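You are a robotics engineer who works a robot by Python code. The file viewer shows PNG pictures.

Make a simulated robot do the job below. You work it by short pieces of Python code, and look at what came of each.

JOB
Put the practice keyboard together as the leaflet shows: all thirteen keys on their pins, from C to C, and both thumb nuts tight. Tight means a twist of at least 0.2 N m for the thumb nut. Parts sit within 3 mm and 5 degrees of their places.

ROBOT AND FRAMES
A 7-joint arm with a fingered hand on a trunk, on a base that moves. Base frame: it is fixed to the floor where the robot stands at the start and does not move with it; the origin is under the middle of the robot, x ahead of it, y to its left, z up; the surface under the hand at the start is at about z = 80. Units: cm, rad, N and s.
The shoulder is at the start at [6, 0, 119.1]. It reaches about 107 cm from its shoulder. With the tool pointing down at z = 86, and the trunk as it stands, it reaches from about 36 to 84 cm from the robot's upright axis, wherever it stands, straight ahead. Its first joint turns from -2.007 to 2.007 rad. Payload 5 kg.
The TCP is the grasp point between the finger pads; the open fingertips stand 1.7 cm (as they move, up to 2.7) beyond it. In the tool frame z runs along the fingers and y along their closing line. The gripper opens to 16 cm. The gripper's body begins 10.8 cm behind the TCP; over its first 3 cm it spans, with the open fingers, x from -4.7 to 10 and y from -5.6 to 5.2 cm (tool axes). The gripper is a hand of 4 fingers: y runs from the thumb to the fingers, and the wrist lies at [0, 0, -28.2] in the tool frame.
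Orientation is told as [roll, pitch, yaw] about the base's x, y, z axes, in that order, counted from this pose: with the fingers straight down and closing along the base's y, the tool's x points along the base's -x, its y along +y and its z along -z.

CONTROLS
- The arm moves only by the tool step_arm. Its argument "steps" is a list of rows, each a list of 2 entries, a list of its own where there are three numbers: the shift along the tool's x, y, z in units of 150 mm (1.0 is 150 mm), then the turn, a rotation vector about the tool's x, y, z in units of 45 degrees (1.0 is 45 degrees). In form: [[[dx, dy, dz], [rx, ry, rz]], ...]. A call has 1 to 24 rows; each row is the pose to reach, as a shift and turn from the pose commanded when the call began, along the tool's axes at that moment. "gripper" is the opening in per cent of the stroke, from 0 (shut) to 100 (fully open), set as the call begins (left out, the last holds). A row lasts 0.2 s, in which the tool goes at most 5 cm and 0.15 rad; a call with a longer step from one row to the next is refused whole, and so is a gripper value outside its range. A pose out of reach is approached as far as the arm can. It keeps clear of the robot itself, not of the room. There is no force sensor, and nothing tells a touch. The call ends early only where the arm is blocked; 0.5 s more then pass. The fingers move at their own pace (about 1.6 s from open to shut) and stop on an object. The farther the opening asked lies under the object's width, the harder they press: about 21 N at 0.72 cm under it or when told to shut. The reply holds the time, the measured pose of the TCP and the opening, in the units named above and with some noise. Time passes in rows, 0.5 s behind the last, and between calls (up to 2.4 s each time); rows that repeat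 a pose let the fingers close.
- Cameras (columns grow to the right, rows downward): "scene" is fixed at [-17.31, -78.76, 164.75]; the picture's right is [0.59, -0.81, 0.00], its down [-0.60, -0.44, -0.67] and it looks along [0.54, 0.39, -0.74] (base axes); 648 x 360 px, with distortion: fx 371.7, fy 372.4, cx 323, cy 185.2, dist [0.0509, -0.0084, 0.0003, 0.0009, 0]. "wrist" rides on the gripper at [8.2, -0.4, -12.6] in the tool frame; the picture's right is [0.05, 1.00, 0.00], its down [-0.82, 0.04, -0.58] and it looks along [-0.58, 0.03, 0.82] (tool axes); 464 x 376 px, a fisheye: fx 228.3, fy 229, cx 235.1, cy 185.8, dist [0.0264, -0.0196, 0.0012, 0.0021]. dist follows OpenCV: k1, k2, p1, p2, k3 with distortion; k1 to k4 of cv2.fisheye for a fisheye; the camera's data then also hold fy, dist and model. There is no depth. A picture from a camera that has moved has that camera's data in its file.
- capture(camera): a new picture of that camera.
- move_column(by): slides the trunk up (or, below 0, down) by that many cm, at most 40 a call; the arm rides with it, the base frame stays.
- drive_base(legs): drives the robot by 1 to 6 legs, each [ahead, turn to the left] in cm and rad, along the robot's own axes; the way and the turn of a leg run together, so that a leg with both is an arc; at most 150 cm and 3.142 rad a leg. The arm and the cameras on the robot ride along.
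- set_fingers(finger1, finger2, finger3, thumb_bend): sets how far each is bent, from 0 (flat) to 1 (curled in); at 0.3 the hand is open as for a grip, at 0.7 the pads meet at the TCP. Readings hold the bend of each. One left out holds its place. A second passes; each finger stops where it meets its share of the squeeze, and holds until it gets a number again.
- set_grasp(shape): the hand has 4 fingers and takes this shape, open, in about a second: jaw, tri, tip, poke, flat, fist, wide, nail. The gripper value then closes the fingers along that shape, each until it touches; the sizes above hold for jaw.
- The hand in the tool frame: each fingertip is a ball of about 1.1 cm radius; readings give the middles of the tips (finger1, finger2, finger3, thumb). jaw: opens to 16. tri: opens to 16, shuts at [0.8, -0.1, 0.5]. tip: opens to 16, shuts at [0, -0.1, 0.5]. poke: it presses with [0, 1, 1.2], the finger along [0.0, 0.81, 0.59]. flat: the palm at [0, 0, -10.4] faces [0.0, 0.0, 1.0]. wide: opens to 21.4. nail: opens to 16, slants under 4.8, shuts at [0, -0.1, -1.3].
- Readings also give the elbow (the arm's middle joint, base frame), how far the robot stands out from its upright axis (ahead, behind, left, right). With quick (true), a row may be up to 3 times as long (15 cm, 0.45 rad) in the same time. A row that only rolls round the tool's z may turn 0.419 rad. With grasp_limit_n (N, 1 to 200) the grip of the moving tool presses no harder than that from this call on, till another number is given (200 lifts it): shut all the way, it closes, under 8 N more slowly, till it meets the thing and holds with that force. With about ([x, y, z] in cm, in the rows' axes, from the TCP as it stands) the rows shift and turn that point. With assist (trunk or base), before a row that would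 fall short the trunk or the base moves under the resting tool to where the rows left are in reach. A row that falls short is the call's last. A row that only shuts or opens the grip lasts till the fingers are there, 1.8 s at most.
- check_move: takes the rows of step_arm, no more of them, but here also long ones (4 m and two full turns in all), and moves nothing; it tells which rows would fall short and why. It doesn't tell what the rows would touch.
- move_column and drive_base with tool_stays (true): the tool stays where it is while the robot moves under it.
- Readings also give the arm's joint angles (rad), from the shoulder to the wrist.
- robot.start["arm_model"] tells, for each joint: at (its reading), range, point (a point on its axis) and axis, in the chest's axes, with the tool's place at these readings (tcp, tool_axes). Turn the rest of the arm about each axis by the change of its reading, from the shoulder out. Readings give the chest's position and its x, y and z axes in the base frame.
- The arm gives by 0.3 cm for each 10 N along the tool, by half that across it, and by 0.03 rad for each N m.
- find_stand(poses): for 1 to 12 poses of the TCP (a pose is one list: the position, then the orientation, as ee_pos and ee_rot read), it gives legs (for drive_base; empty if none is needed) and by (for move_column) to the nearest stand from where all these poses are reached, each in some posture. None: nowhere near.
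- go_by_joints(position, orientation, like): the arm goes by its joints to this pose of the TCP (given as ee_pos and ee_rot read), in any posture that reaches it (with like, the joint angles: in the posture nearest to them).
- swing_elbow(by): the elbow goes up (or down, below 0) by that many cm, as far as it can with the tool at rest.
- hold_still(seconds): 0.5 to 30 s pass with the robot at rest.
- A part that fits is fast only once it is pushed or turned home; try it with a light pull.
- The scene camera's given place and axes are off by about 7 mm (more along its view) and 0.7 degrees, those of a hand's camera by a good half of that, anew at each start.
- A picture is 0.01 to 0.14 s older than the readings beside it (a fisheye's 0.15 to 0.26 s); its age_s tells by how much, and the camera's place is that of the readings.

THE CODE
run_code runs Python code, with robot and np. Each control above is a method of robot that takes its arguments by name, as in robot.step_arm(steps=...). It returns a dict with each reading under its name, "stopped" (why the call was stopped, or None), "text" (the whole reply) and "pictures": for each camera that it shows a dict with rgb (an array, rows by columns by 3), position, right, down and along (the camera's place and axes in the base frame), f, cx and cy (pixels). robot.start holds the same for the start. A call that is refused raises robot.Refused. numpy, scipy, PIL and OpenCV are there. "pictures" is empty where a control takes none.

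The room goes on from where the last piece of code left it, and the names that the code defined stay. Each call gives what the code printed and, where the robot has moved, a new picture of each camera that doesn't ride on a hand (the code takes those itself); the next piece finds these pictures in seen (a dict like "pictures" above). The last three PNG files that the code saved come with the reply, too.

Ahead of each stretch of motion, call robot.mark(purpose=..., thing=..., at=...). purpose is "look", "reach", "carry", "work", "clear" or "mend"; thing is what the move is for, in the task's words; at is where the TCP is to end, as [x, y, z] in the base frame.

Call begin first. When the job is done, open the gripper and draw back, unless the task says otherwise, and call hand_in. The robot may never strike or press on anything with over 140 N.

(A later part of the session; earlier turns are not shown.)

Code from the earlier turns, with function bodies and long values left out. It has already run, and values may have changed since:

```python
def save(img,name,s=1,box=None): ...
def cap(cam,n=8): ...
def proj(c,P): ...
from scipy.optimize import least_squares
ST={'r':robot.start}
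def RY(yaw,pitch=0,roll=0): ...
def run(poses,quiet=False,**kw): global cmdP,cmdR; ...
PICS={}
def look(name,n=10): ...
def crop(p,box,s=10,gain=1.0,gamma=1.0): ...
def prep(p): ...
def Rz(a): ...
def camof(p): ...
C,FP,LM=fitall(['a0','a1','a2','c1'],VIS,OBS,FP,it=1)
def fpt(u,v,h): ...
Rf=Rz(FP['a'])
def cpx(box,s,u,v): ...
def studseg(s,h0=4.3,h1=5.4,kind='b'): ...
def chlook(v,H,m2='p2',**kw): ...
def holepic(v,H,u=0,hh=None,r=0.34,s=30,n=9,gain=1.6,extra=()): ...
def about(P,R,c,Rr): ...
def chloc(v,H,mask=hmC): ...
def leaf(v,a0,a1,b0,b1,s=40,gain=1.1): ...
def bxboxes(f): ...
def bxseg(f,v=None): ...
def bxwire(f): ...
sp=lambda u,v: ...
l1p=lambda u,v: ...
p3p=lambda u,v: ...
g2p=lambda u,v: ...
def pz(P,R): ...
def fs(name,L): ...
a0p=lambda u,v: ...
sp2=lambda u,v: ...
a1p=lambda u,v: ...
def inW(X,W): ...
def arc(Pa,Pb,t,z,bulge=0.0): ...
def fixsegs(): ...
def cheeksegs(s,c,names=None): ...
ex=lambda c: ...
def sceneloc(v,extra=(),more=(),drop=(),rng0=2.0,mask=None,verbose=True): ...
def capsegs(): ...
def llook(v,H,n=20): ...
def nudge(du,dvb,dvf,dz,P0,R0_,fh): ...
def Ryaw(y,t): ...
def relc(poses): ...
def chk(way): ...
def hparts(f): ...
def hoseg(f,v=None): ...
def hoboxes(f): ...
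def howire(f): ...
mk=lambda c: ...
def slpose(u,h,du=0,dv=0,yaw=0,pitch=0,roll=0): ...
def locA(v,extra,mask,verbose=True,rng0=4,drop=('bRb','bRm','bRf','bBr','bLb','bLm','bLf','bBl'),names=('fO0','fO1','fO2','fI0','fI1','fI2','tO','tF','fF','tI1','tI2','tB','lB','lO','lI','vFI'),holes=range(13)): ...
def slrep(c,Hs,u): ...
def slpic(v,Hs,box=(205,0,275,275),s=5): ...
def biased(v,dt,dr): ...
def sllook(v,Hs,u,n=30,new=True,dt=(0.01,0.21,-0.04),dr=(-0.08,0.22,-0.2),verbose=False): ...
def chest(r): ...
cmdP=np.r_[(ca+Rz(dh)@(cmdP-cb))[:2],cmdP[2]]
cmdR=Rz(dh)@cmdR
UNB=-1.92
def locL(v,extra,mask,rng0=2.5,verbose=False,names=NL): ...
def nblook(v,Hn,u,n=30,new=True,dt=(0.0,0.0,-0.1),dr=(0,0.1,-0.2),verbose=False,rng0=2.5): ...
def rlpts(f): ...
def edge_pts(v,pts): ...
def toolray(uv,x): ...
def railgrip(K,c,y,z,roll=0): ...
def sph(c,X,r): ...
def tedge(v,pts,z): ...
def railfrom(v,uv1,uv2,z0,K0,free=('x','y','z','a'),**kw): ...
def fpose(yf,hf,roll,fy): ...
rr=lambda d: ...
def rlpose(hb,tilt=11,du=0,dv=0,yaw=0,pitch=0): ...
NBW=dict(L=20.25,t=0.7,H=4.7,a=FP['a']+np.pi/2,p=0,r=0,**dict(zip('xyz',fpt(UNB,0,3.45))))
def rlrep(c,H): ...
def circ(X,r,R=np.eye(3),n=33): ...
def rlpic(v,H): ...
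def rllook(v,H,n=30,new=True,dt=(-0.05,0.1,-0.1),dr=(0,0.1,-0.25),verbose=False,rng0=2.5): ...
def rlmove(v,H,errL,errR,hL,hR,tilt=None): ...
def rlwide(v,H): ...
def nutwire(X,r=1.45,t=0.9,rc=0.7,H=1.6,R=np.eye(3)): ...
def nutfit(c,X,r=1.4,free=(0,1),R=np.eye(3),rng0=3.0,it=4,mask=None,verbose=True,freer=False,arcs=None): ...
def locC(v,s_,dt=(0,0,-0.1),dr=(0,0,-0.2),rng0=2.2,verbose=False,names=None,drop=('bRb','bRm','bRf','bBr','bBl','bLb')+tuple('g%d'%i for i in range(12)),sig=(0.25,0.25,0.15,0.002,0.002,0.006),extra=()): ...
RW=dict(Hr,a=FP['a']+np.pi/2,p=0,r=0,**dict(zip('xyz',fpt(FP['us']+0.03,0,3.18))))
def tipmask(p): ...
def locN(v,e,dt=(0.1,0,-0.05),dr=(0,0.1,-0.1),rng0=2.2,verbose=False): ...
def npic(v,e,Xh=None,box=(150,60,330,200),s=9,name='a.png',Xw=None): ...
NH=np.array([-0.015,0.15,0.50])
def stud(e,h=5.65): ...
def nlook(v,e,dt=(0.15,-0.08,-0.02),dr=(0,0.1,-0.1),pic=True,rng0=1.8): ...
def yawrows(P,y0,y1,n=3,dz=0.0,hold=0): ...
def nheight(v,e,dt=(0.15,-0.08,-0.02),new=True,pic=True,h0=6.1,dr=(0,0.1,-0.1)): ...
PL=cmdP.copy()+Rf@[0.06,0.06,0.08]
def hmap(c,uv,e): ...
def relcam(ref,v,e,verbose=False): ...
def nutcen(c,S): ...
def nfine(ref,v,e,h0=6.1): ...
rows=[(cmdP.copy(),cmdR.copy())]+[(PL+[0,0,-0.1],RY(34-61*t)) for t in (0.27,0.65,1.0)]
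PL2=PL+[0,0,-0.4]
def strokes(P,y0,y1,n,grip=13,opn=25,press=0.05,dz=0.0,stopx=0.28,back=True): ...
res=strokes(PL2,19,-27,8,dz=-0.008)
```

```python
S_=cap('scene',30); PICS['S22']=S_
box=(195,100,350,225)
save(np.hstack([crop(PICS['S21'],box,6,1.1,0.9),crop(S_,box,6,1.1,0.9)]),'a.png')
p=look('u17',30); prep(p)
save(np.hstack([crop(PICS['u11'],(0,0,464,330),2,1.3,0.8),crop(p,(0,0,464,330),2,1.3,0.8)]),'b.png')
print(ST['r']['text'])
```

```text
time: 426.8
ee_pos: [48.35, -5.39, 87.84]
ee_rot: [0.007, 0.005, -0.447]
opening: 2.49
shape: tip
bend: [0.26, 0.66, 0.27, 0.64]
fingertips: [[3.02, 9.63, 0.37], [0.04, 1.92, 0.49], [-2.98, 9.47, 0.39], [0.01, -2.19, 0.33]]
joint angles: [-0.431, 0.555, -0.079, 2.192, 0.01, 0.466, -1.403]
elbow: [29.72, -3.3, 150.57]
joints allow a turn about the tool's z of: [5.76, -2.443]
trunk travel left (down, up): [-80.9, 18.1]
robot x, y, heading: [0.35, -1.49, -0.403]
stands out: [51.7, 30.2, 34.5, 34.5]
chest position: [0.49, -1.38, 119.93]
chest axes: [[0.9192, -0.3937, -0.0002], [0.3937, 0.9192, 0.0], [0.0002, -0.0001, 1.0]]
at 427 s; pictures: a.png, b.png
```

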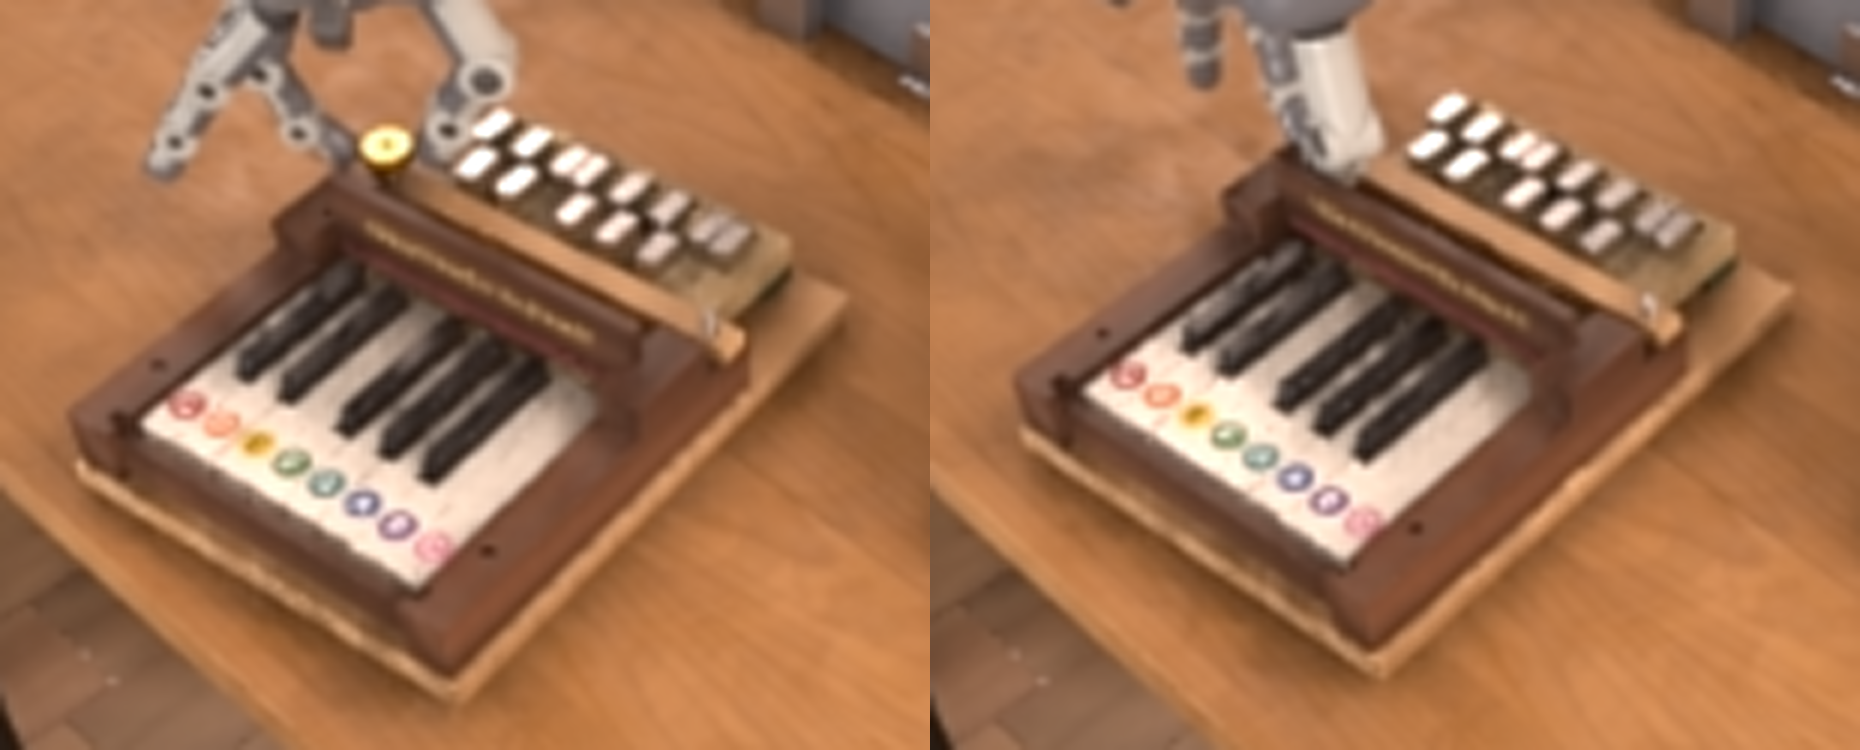

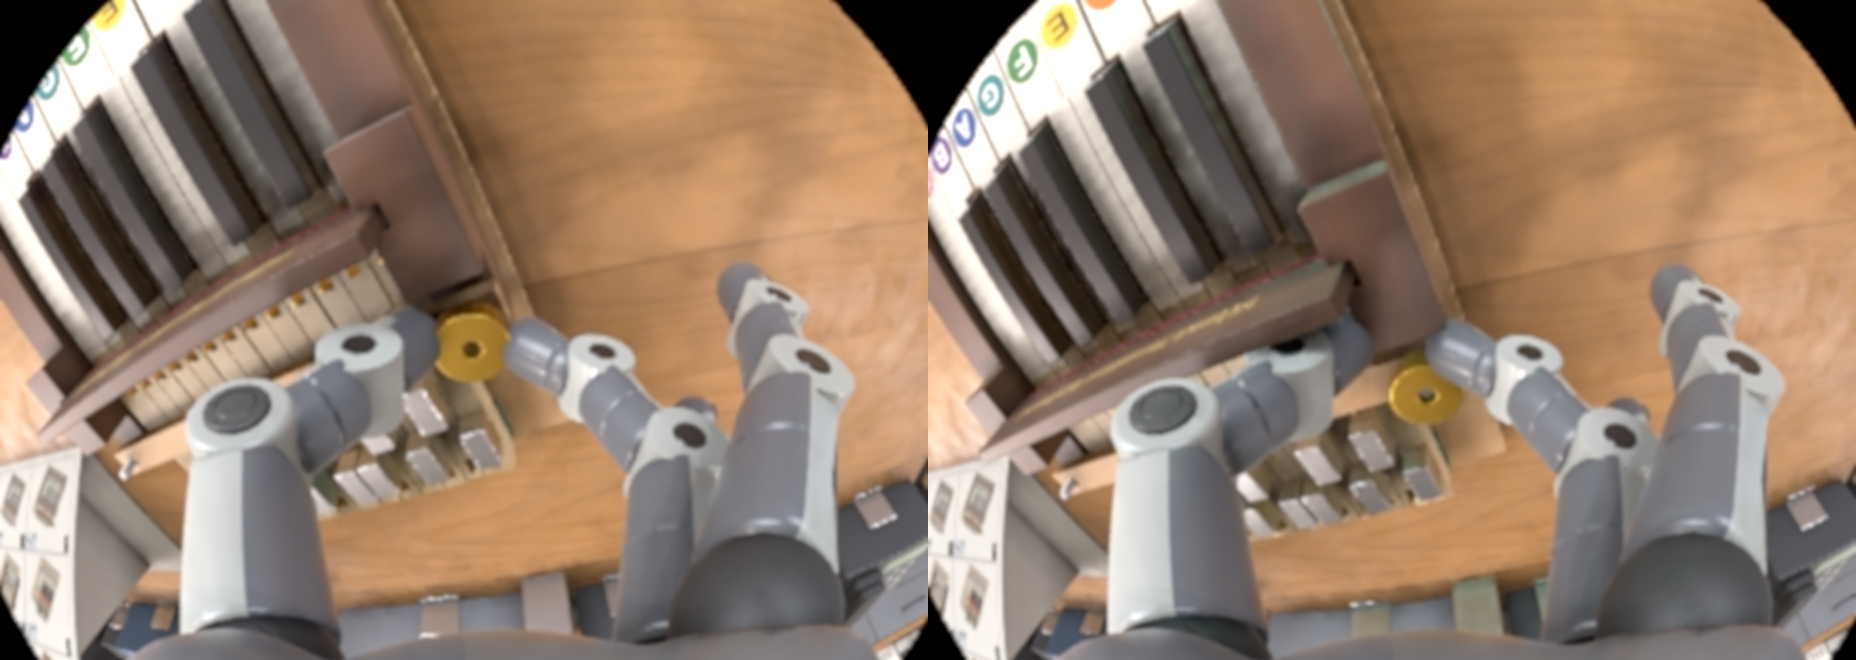

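```python
box=np.array([0,0,330,260]); save(crop(PICS['u17'],box,6,1.5,0.75),'a.png')
box=np.array([165,125,305,225]); save(crop(PICS['u17'],box,13,1.7,0.7),'b.png')
```

```text
at 427 s; pictures: a.png, b.png
```

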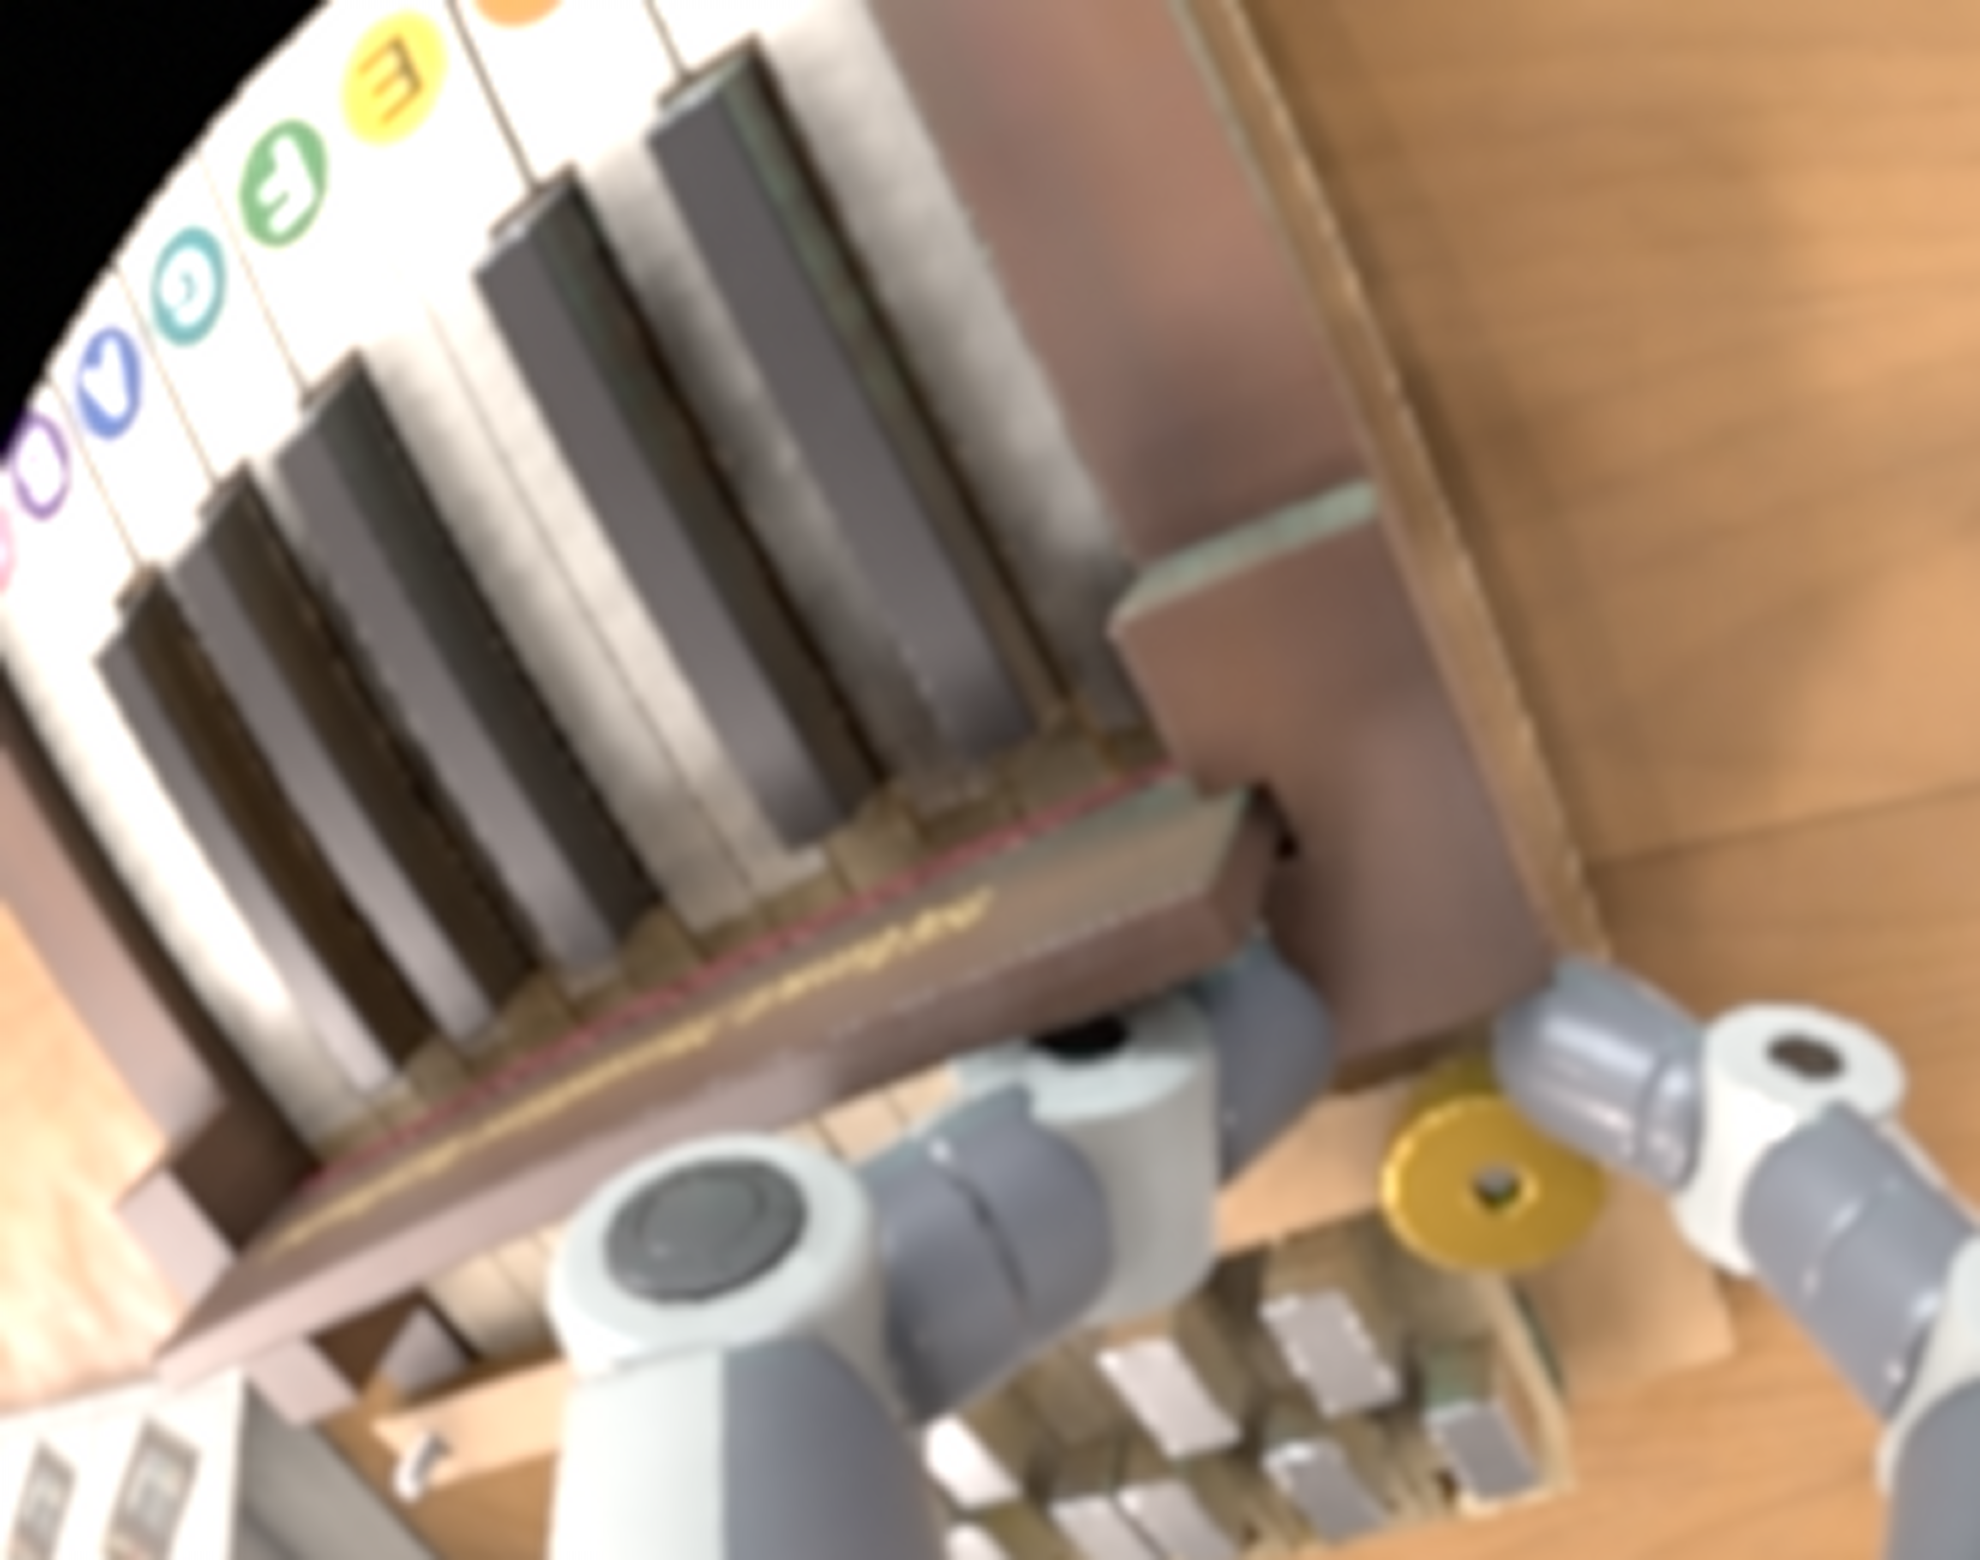

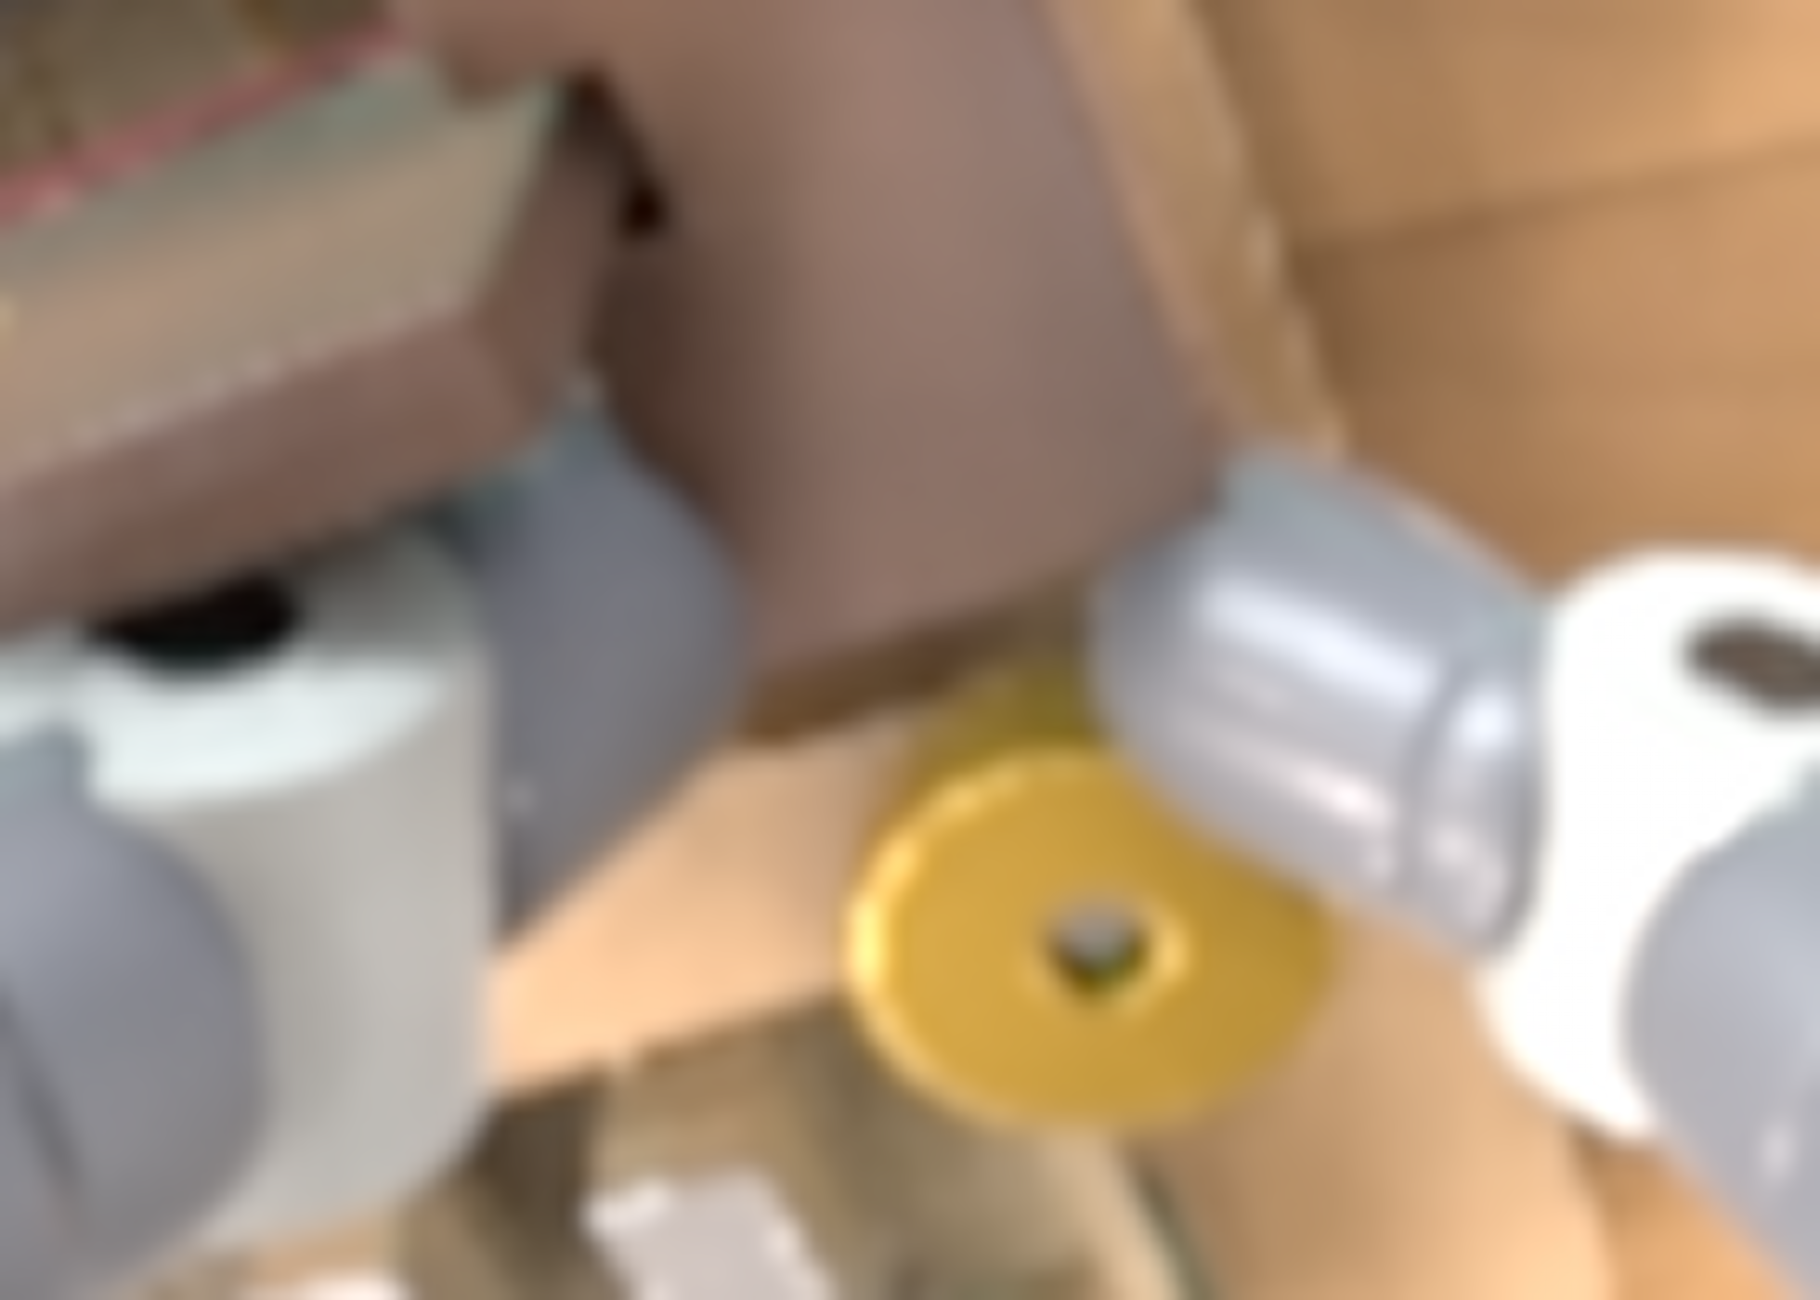

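```python
FP_0=dict(FP)
def setframe(x,y,a):
    global Rf,RW,NBW
    FP['x'],FP['y'],FP['a']=x,y,a; Rf=Rz(a)
    RW=dict(RW,a=a+np.pi/2,**dict(zip('xyz',fpt(FP['us']+0.08,0,3.2)))); NBW=dict(NBW,a=a+np.pi/2,**dict(zip('xyz',fpt(UNB,0,3.45))))
biased('u17',np.array([0.12,0.0,-0.1]),np.array([0,0,-0.15])); c=C['u17']=camof(PICS['u17'])
pts=[((3.28-7.757,9.46,5.76),(1112,625)),((3.28-7.757,12.26,5.76),(1378,510)),((3.38,10.92,5.88),(1495,1188)),((3.3,-10.86,5.65),(408,1490)),((13.68,12.77,0),(1732,1352)),((-2.27,-10.12,8.15),(160,1362))]
def F(x):
    return np.concatenate([proj(c,Rz(x[2])@np.array(a)+[x[0],x[1],FP['z']+x[3]])-cpx((0,0),6,*b) for a,b in pts]+[[x[3]/0.1]])
s=least_squares(F,[FP['x']+2,FP['y'],FP['a'],0]); print(s.x,np.degrees(s.x[2]),np.round(s.fun,1),'moved',s.x[:2]-[FP_0['x'],FP_0['y']])
setframe(*s.x[:3]); print('stud',stud(1),'tcp',c['tP'],'tcp in frame rel stud',Rf.T@(c['tP']-stud(1,0)))
for nm,q in (('finger',[0.04,2.07,0.52]),('thumb',[0,-2.03,0.36]),('th',[0,-3.1,-1.5]),('tk',[0,-5.5,-4.9])): print(nm,np.round(Rf.T@(c['tP']+c['tR']@q-stud(1,0)),2))
npic('u17',1,None,box=(0,0,330,260),s=6)
```

```text
[ 4.70108692e+01 -1.58226723e+01 -3.57965604e-02 -3.31394229e-02] -2.050991831309164 [-0.7 -0.2 -0.8  1.1  2.  -0.6 -0.2 -1.   0.6  0.7 -0.6 -0.1 -0.3] moved [1.69445601 0.52575753]
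stud [50.7832507  -5.0298672  87.17614969] tcp [48.52517004 -5.47417527 87.70892418] tcp in frame rel stud [-2.24073276 -0.52483769  6.18277449]
finger [-1.45  1.39  5.68]
thumb [-3.06 -2.38  5.81]
th [-3.48 -3.38  7.66]
tk [-4.44 -5.6  11.04]
at 427 s; pictures: a.png
```

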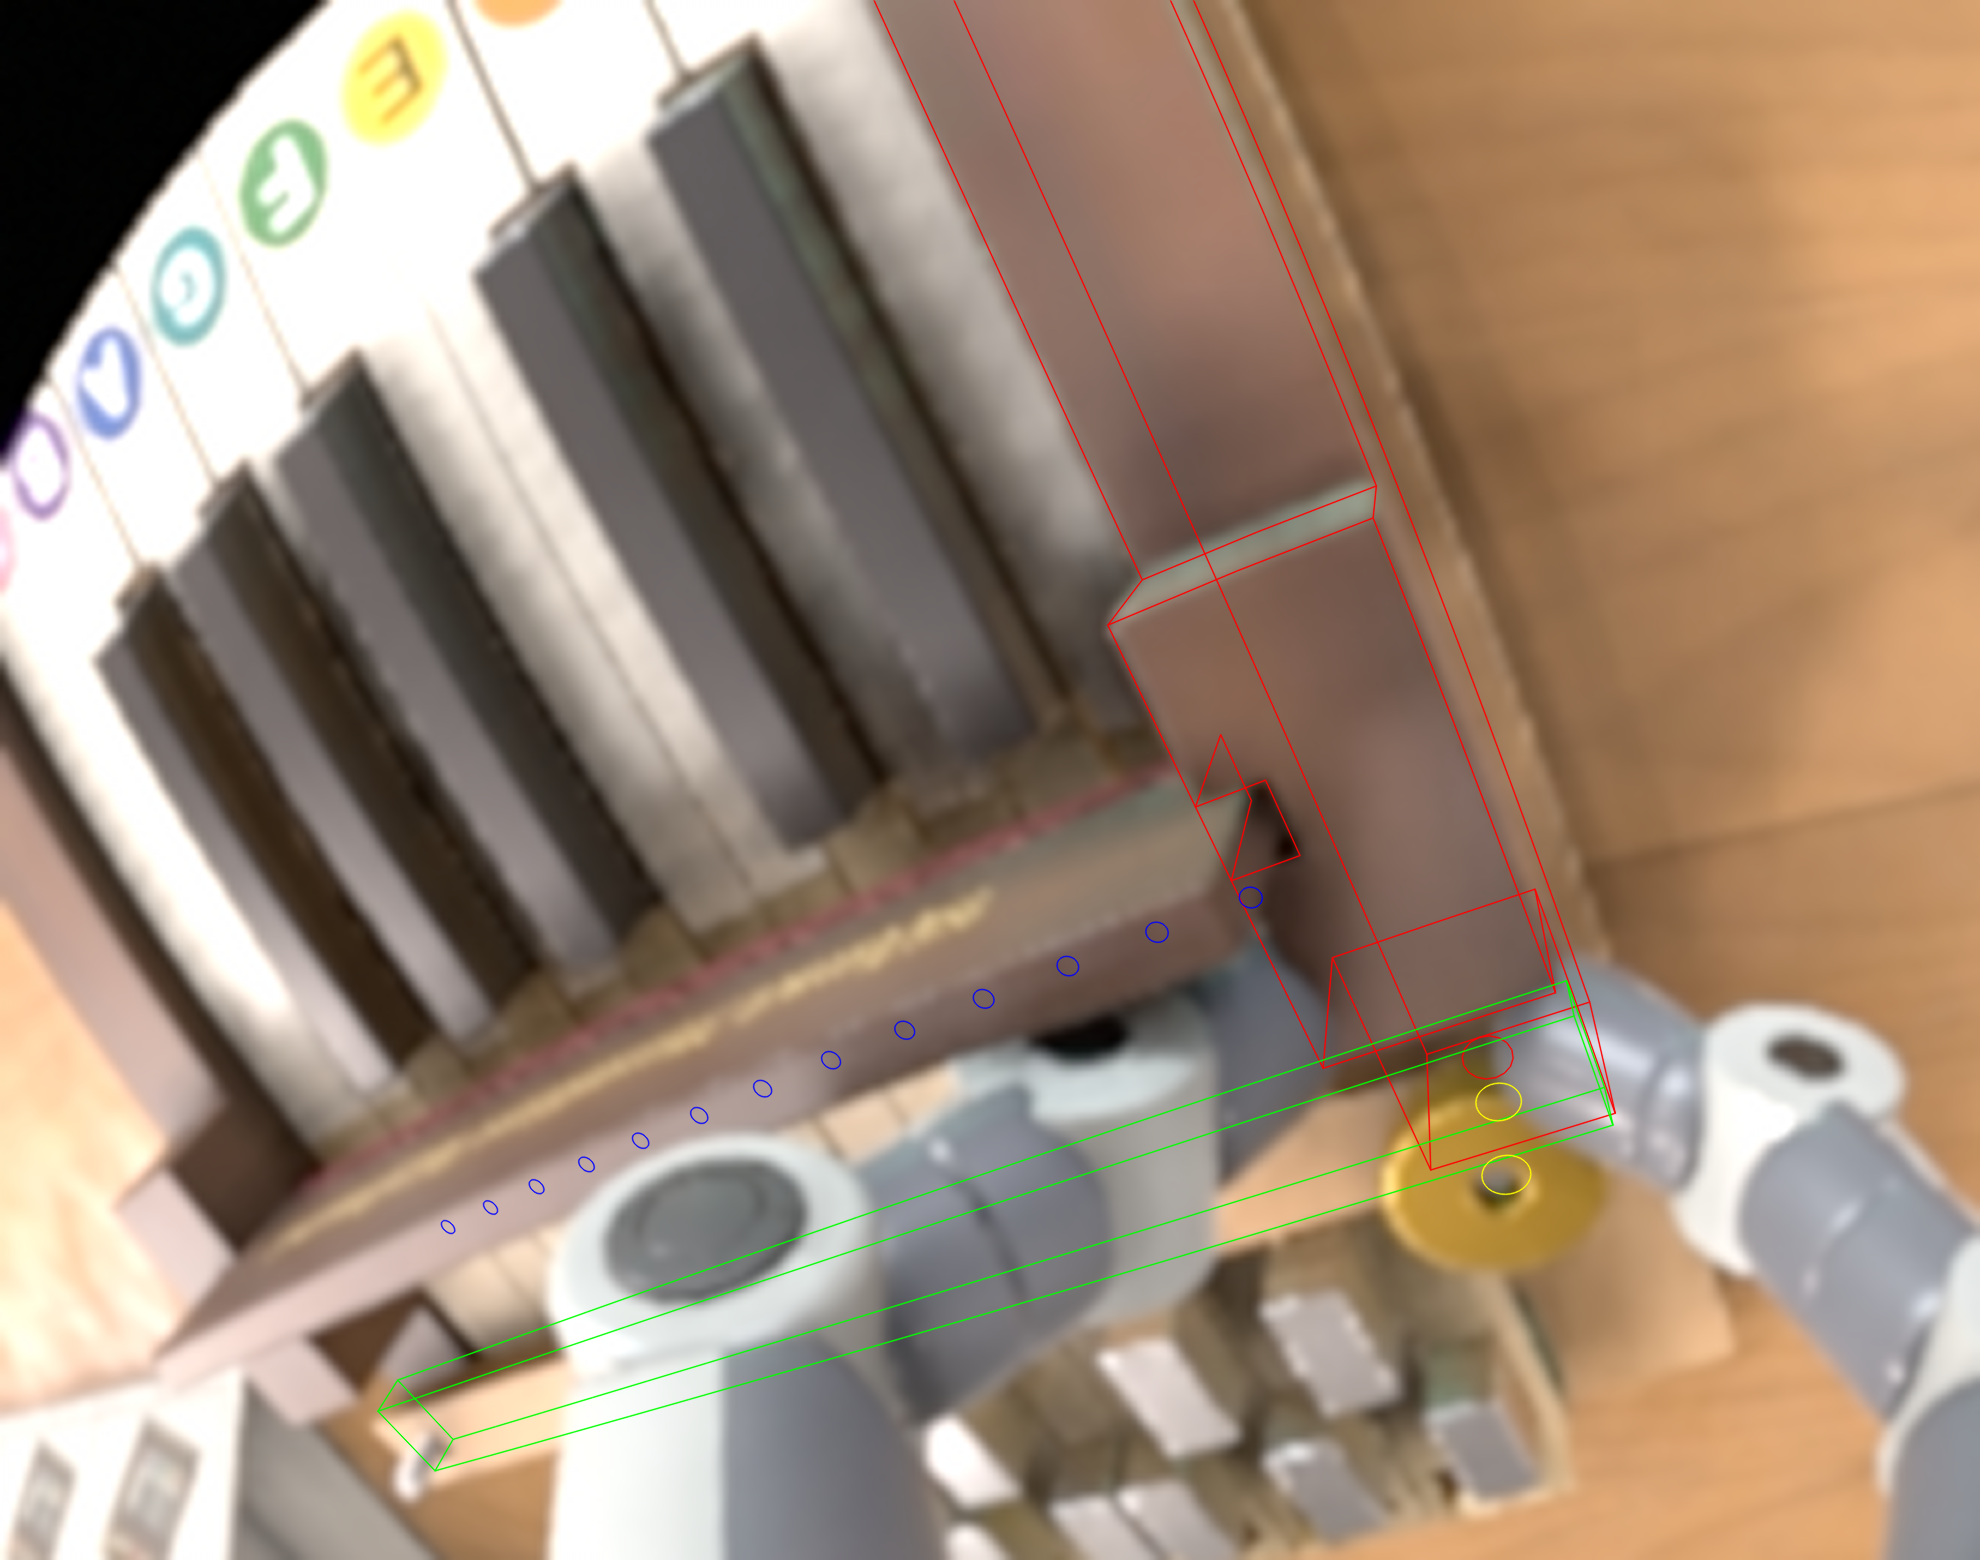

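```python
P=cmdP.copy(); R=cmdR.copy(); ty=R[:,1]; a0=np.degrees(FP['a'])
off=np.array([0.0,0.15,0.2])
Pn=stud(1,6.2)-RY(a0+8)@np.array([0,0.17,0])-off; print(Pn-P)
robot.mark(purpose='mend',thing='thumb nut',at=[float(x) for x in Pn])
rows=[(P+ty*0.05,RY(-26)),(P+ty*0.2,RY(-25.5)),(P+ty*0.35,RY(-25)),(P+ty*0.5,RY(-24.5)),(P+ty*0.55+[0,0,0.1],RY(-24))]
run(rows,gripper=27); print(ST['r']['fingertips'])
P1=cmdP.copy()
run([(P1+(Pn-P1)*a+[0,0,z],RY(-24+(a0+8+24)*t)) for a,t,z in ((0.25,0.1,0.05),(0.6,0.32,0.1),(0.9,0.57,0.1),(1,0.8,0.05),(1,1,0))])
nheight('u18',1,h0=5.85,dt=(0.15,-0.02,-0.05)); npic('u18',1,NH)
```

```text
[2.17864399 0.33404336 0.0053247 ]
t 428.3 pos [48.7, -4.86, 87.67] rot [  0.23   0.11 -23.84] open 4.66 stop None | err [-0.17  0.33  0.05] [0.26 0.01 0.16] q [-0.443, 0.56, -0.077, 2.182, -0.007, 0.473, -1.407]
[[2.97, 12.49, -1.49], [0.01, 3.37, 0.57], [-2.99, 12.49, -1.51], [0.08, -3.84, 0.35]]
t 429.8 pos [49.58, -5.19, 87.65] rot [0.11 1.09 4.53] open 4.47 stop None | err [-1.22  0.16  0.12] [ 0.01  1.09 -1.42] q [-0.354, 0.585, 0.019, 2.133, -0.157, 0.515, -1.791]
u18 true-cmd [-0.94   0.143 -0.154] [-0.01  1.19 -0.11] true-read [ 0.005  0.042 -0.215] [-0.01 -0.01  1.42] sd [0.3   0.03  0.088] [0.09 0.09 0.22]
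u18 nut top h 4.860 lateral 0.155 tcp-nut [-0.95  0.23  0.97] [235.68 181.23]
at 430 s; pictures: scene, b.png, a.png
```

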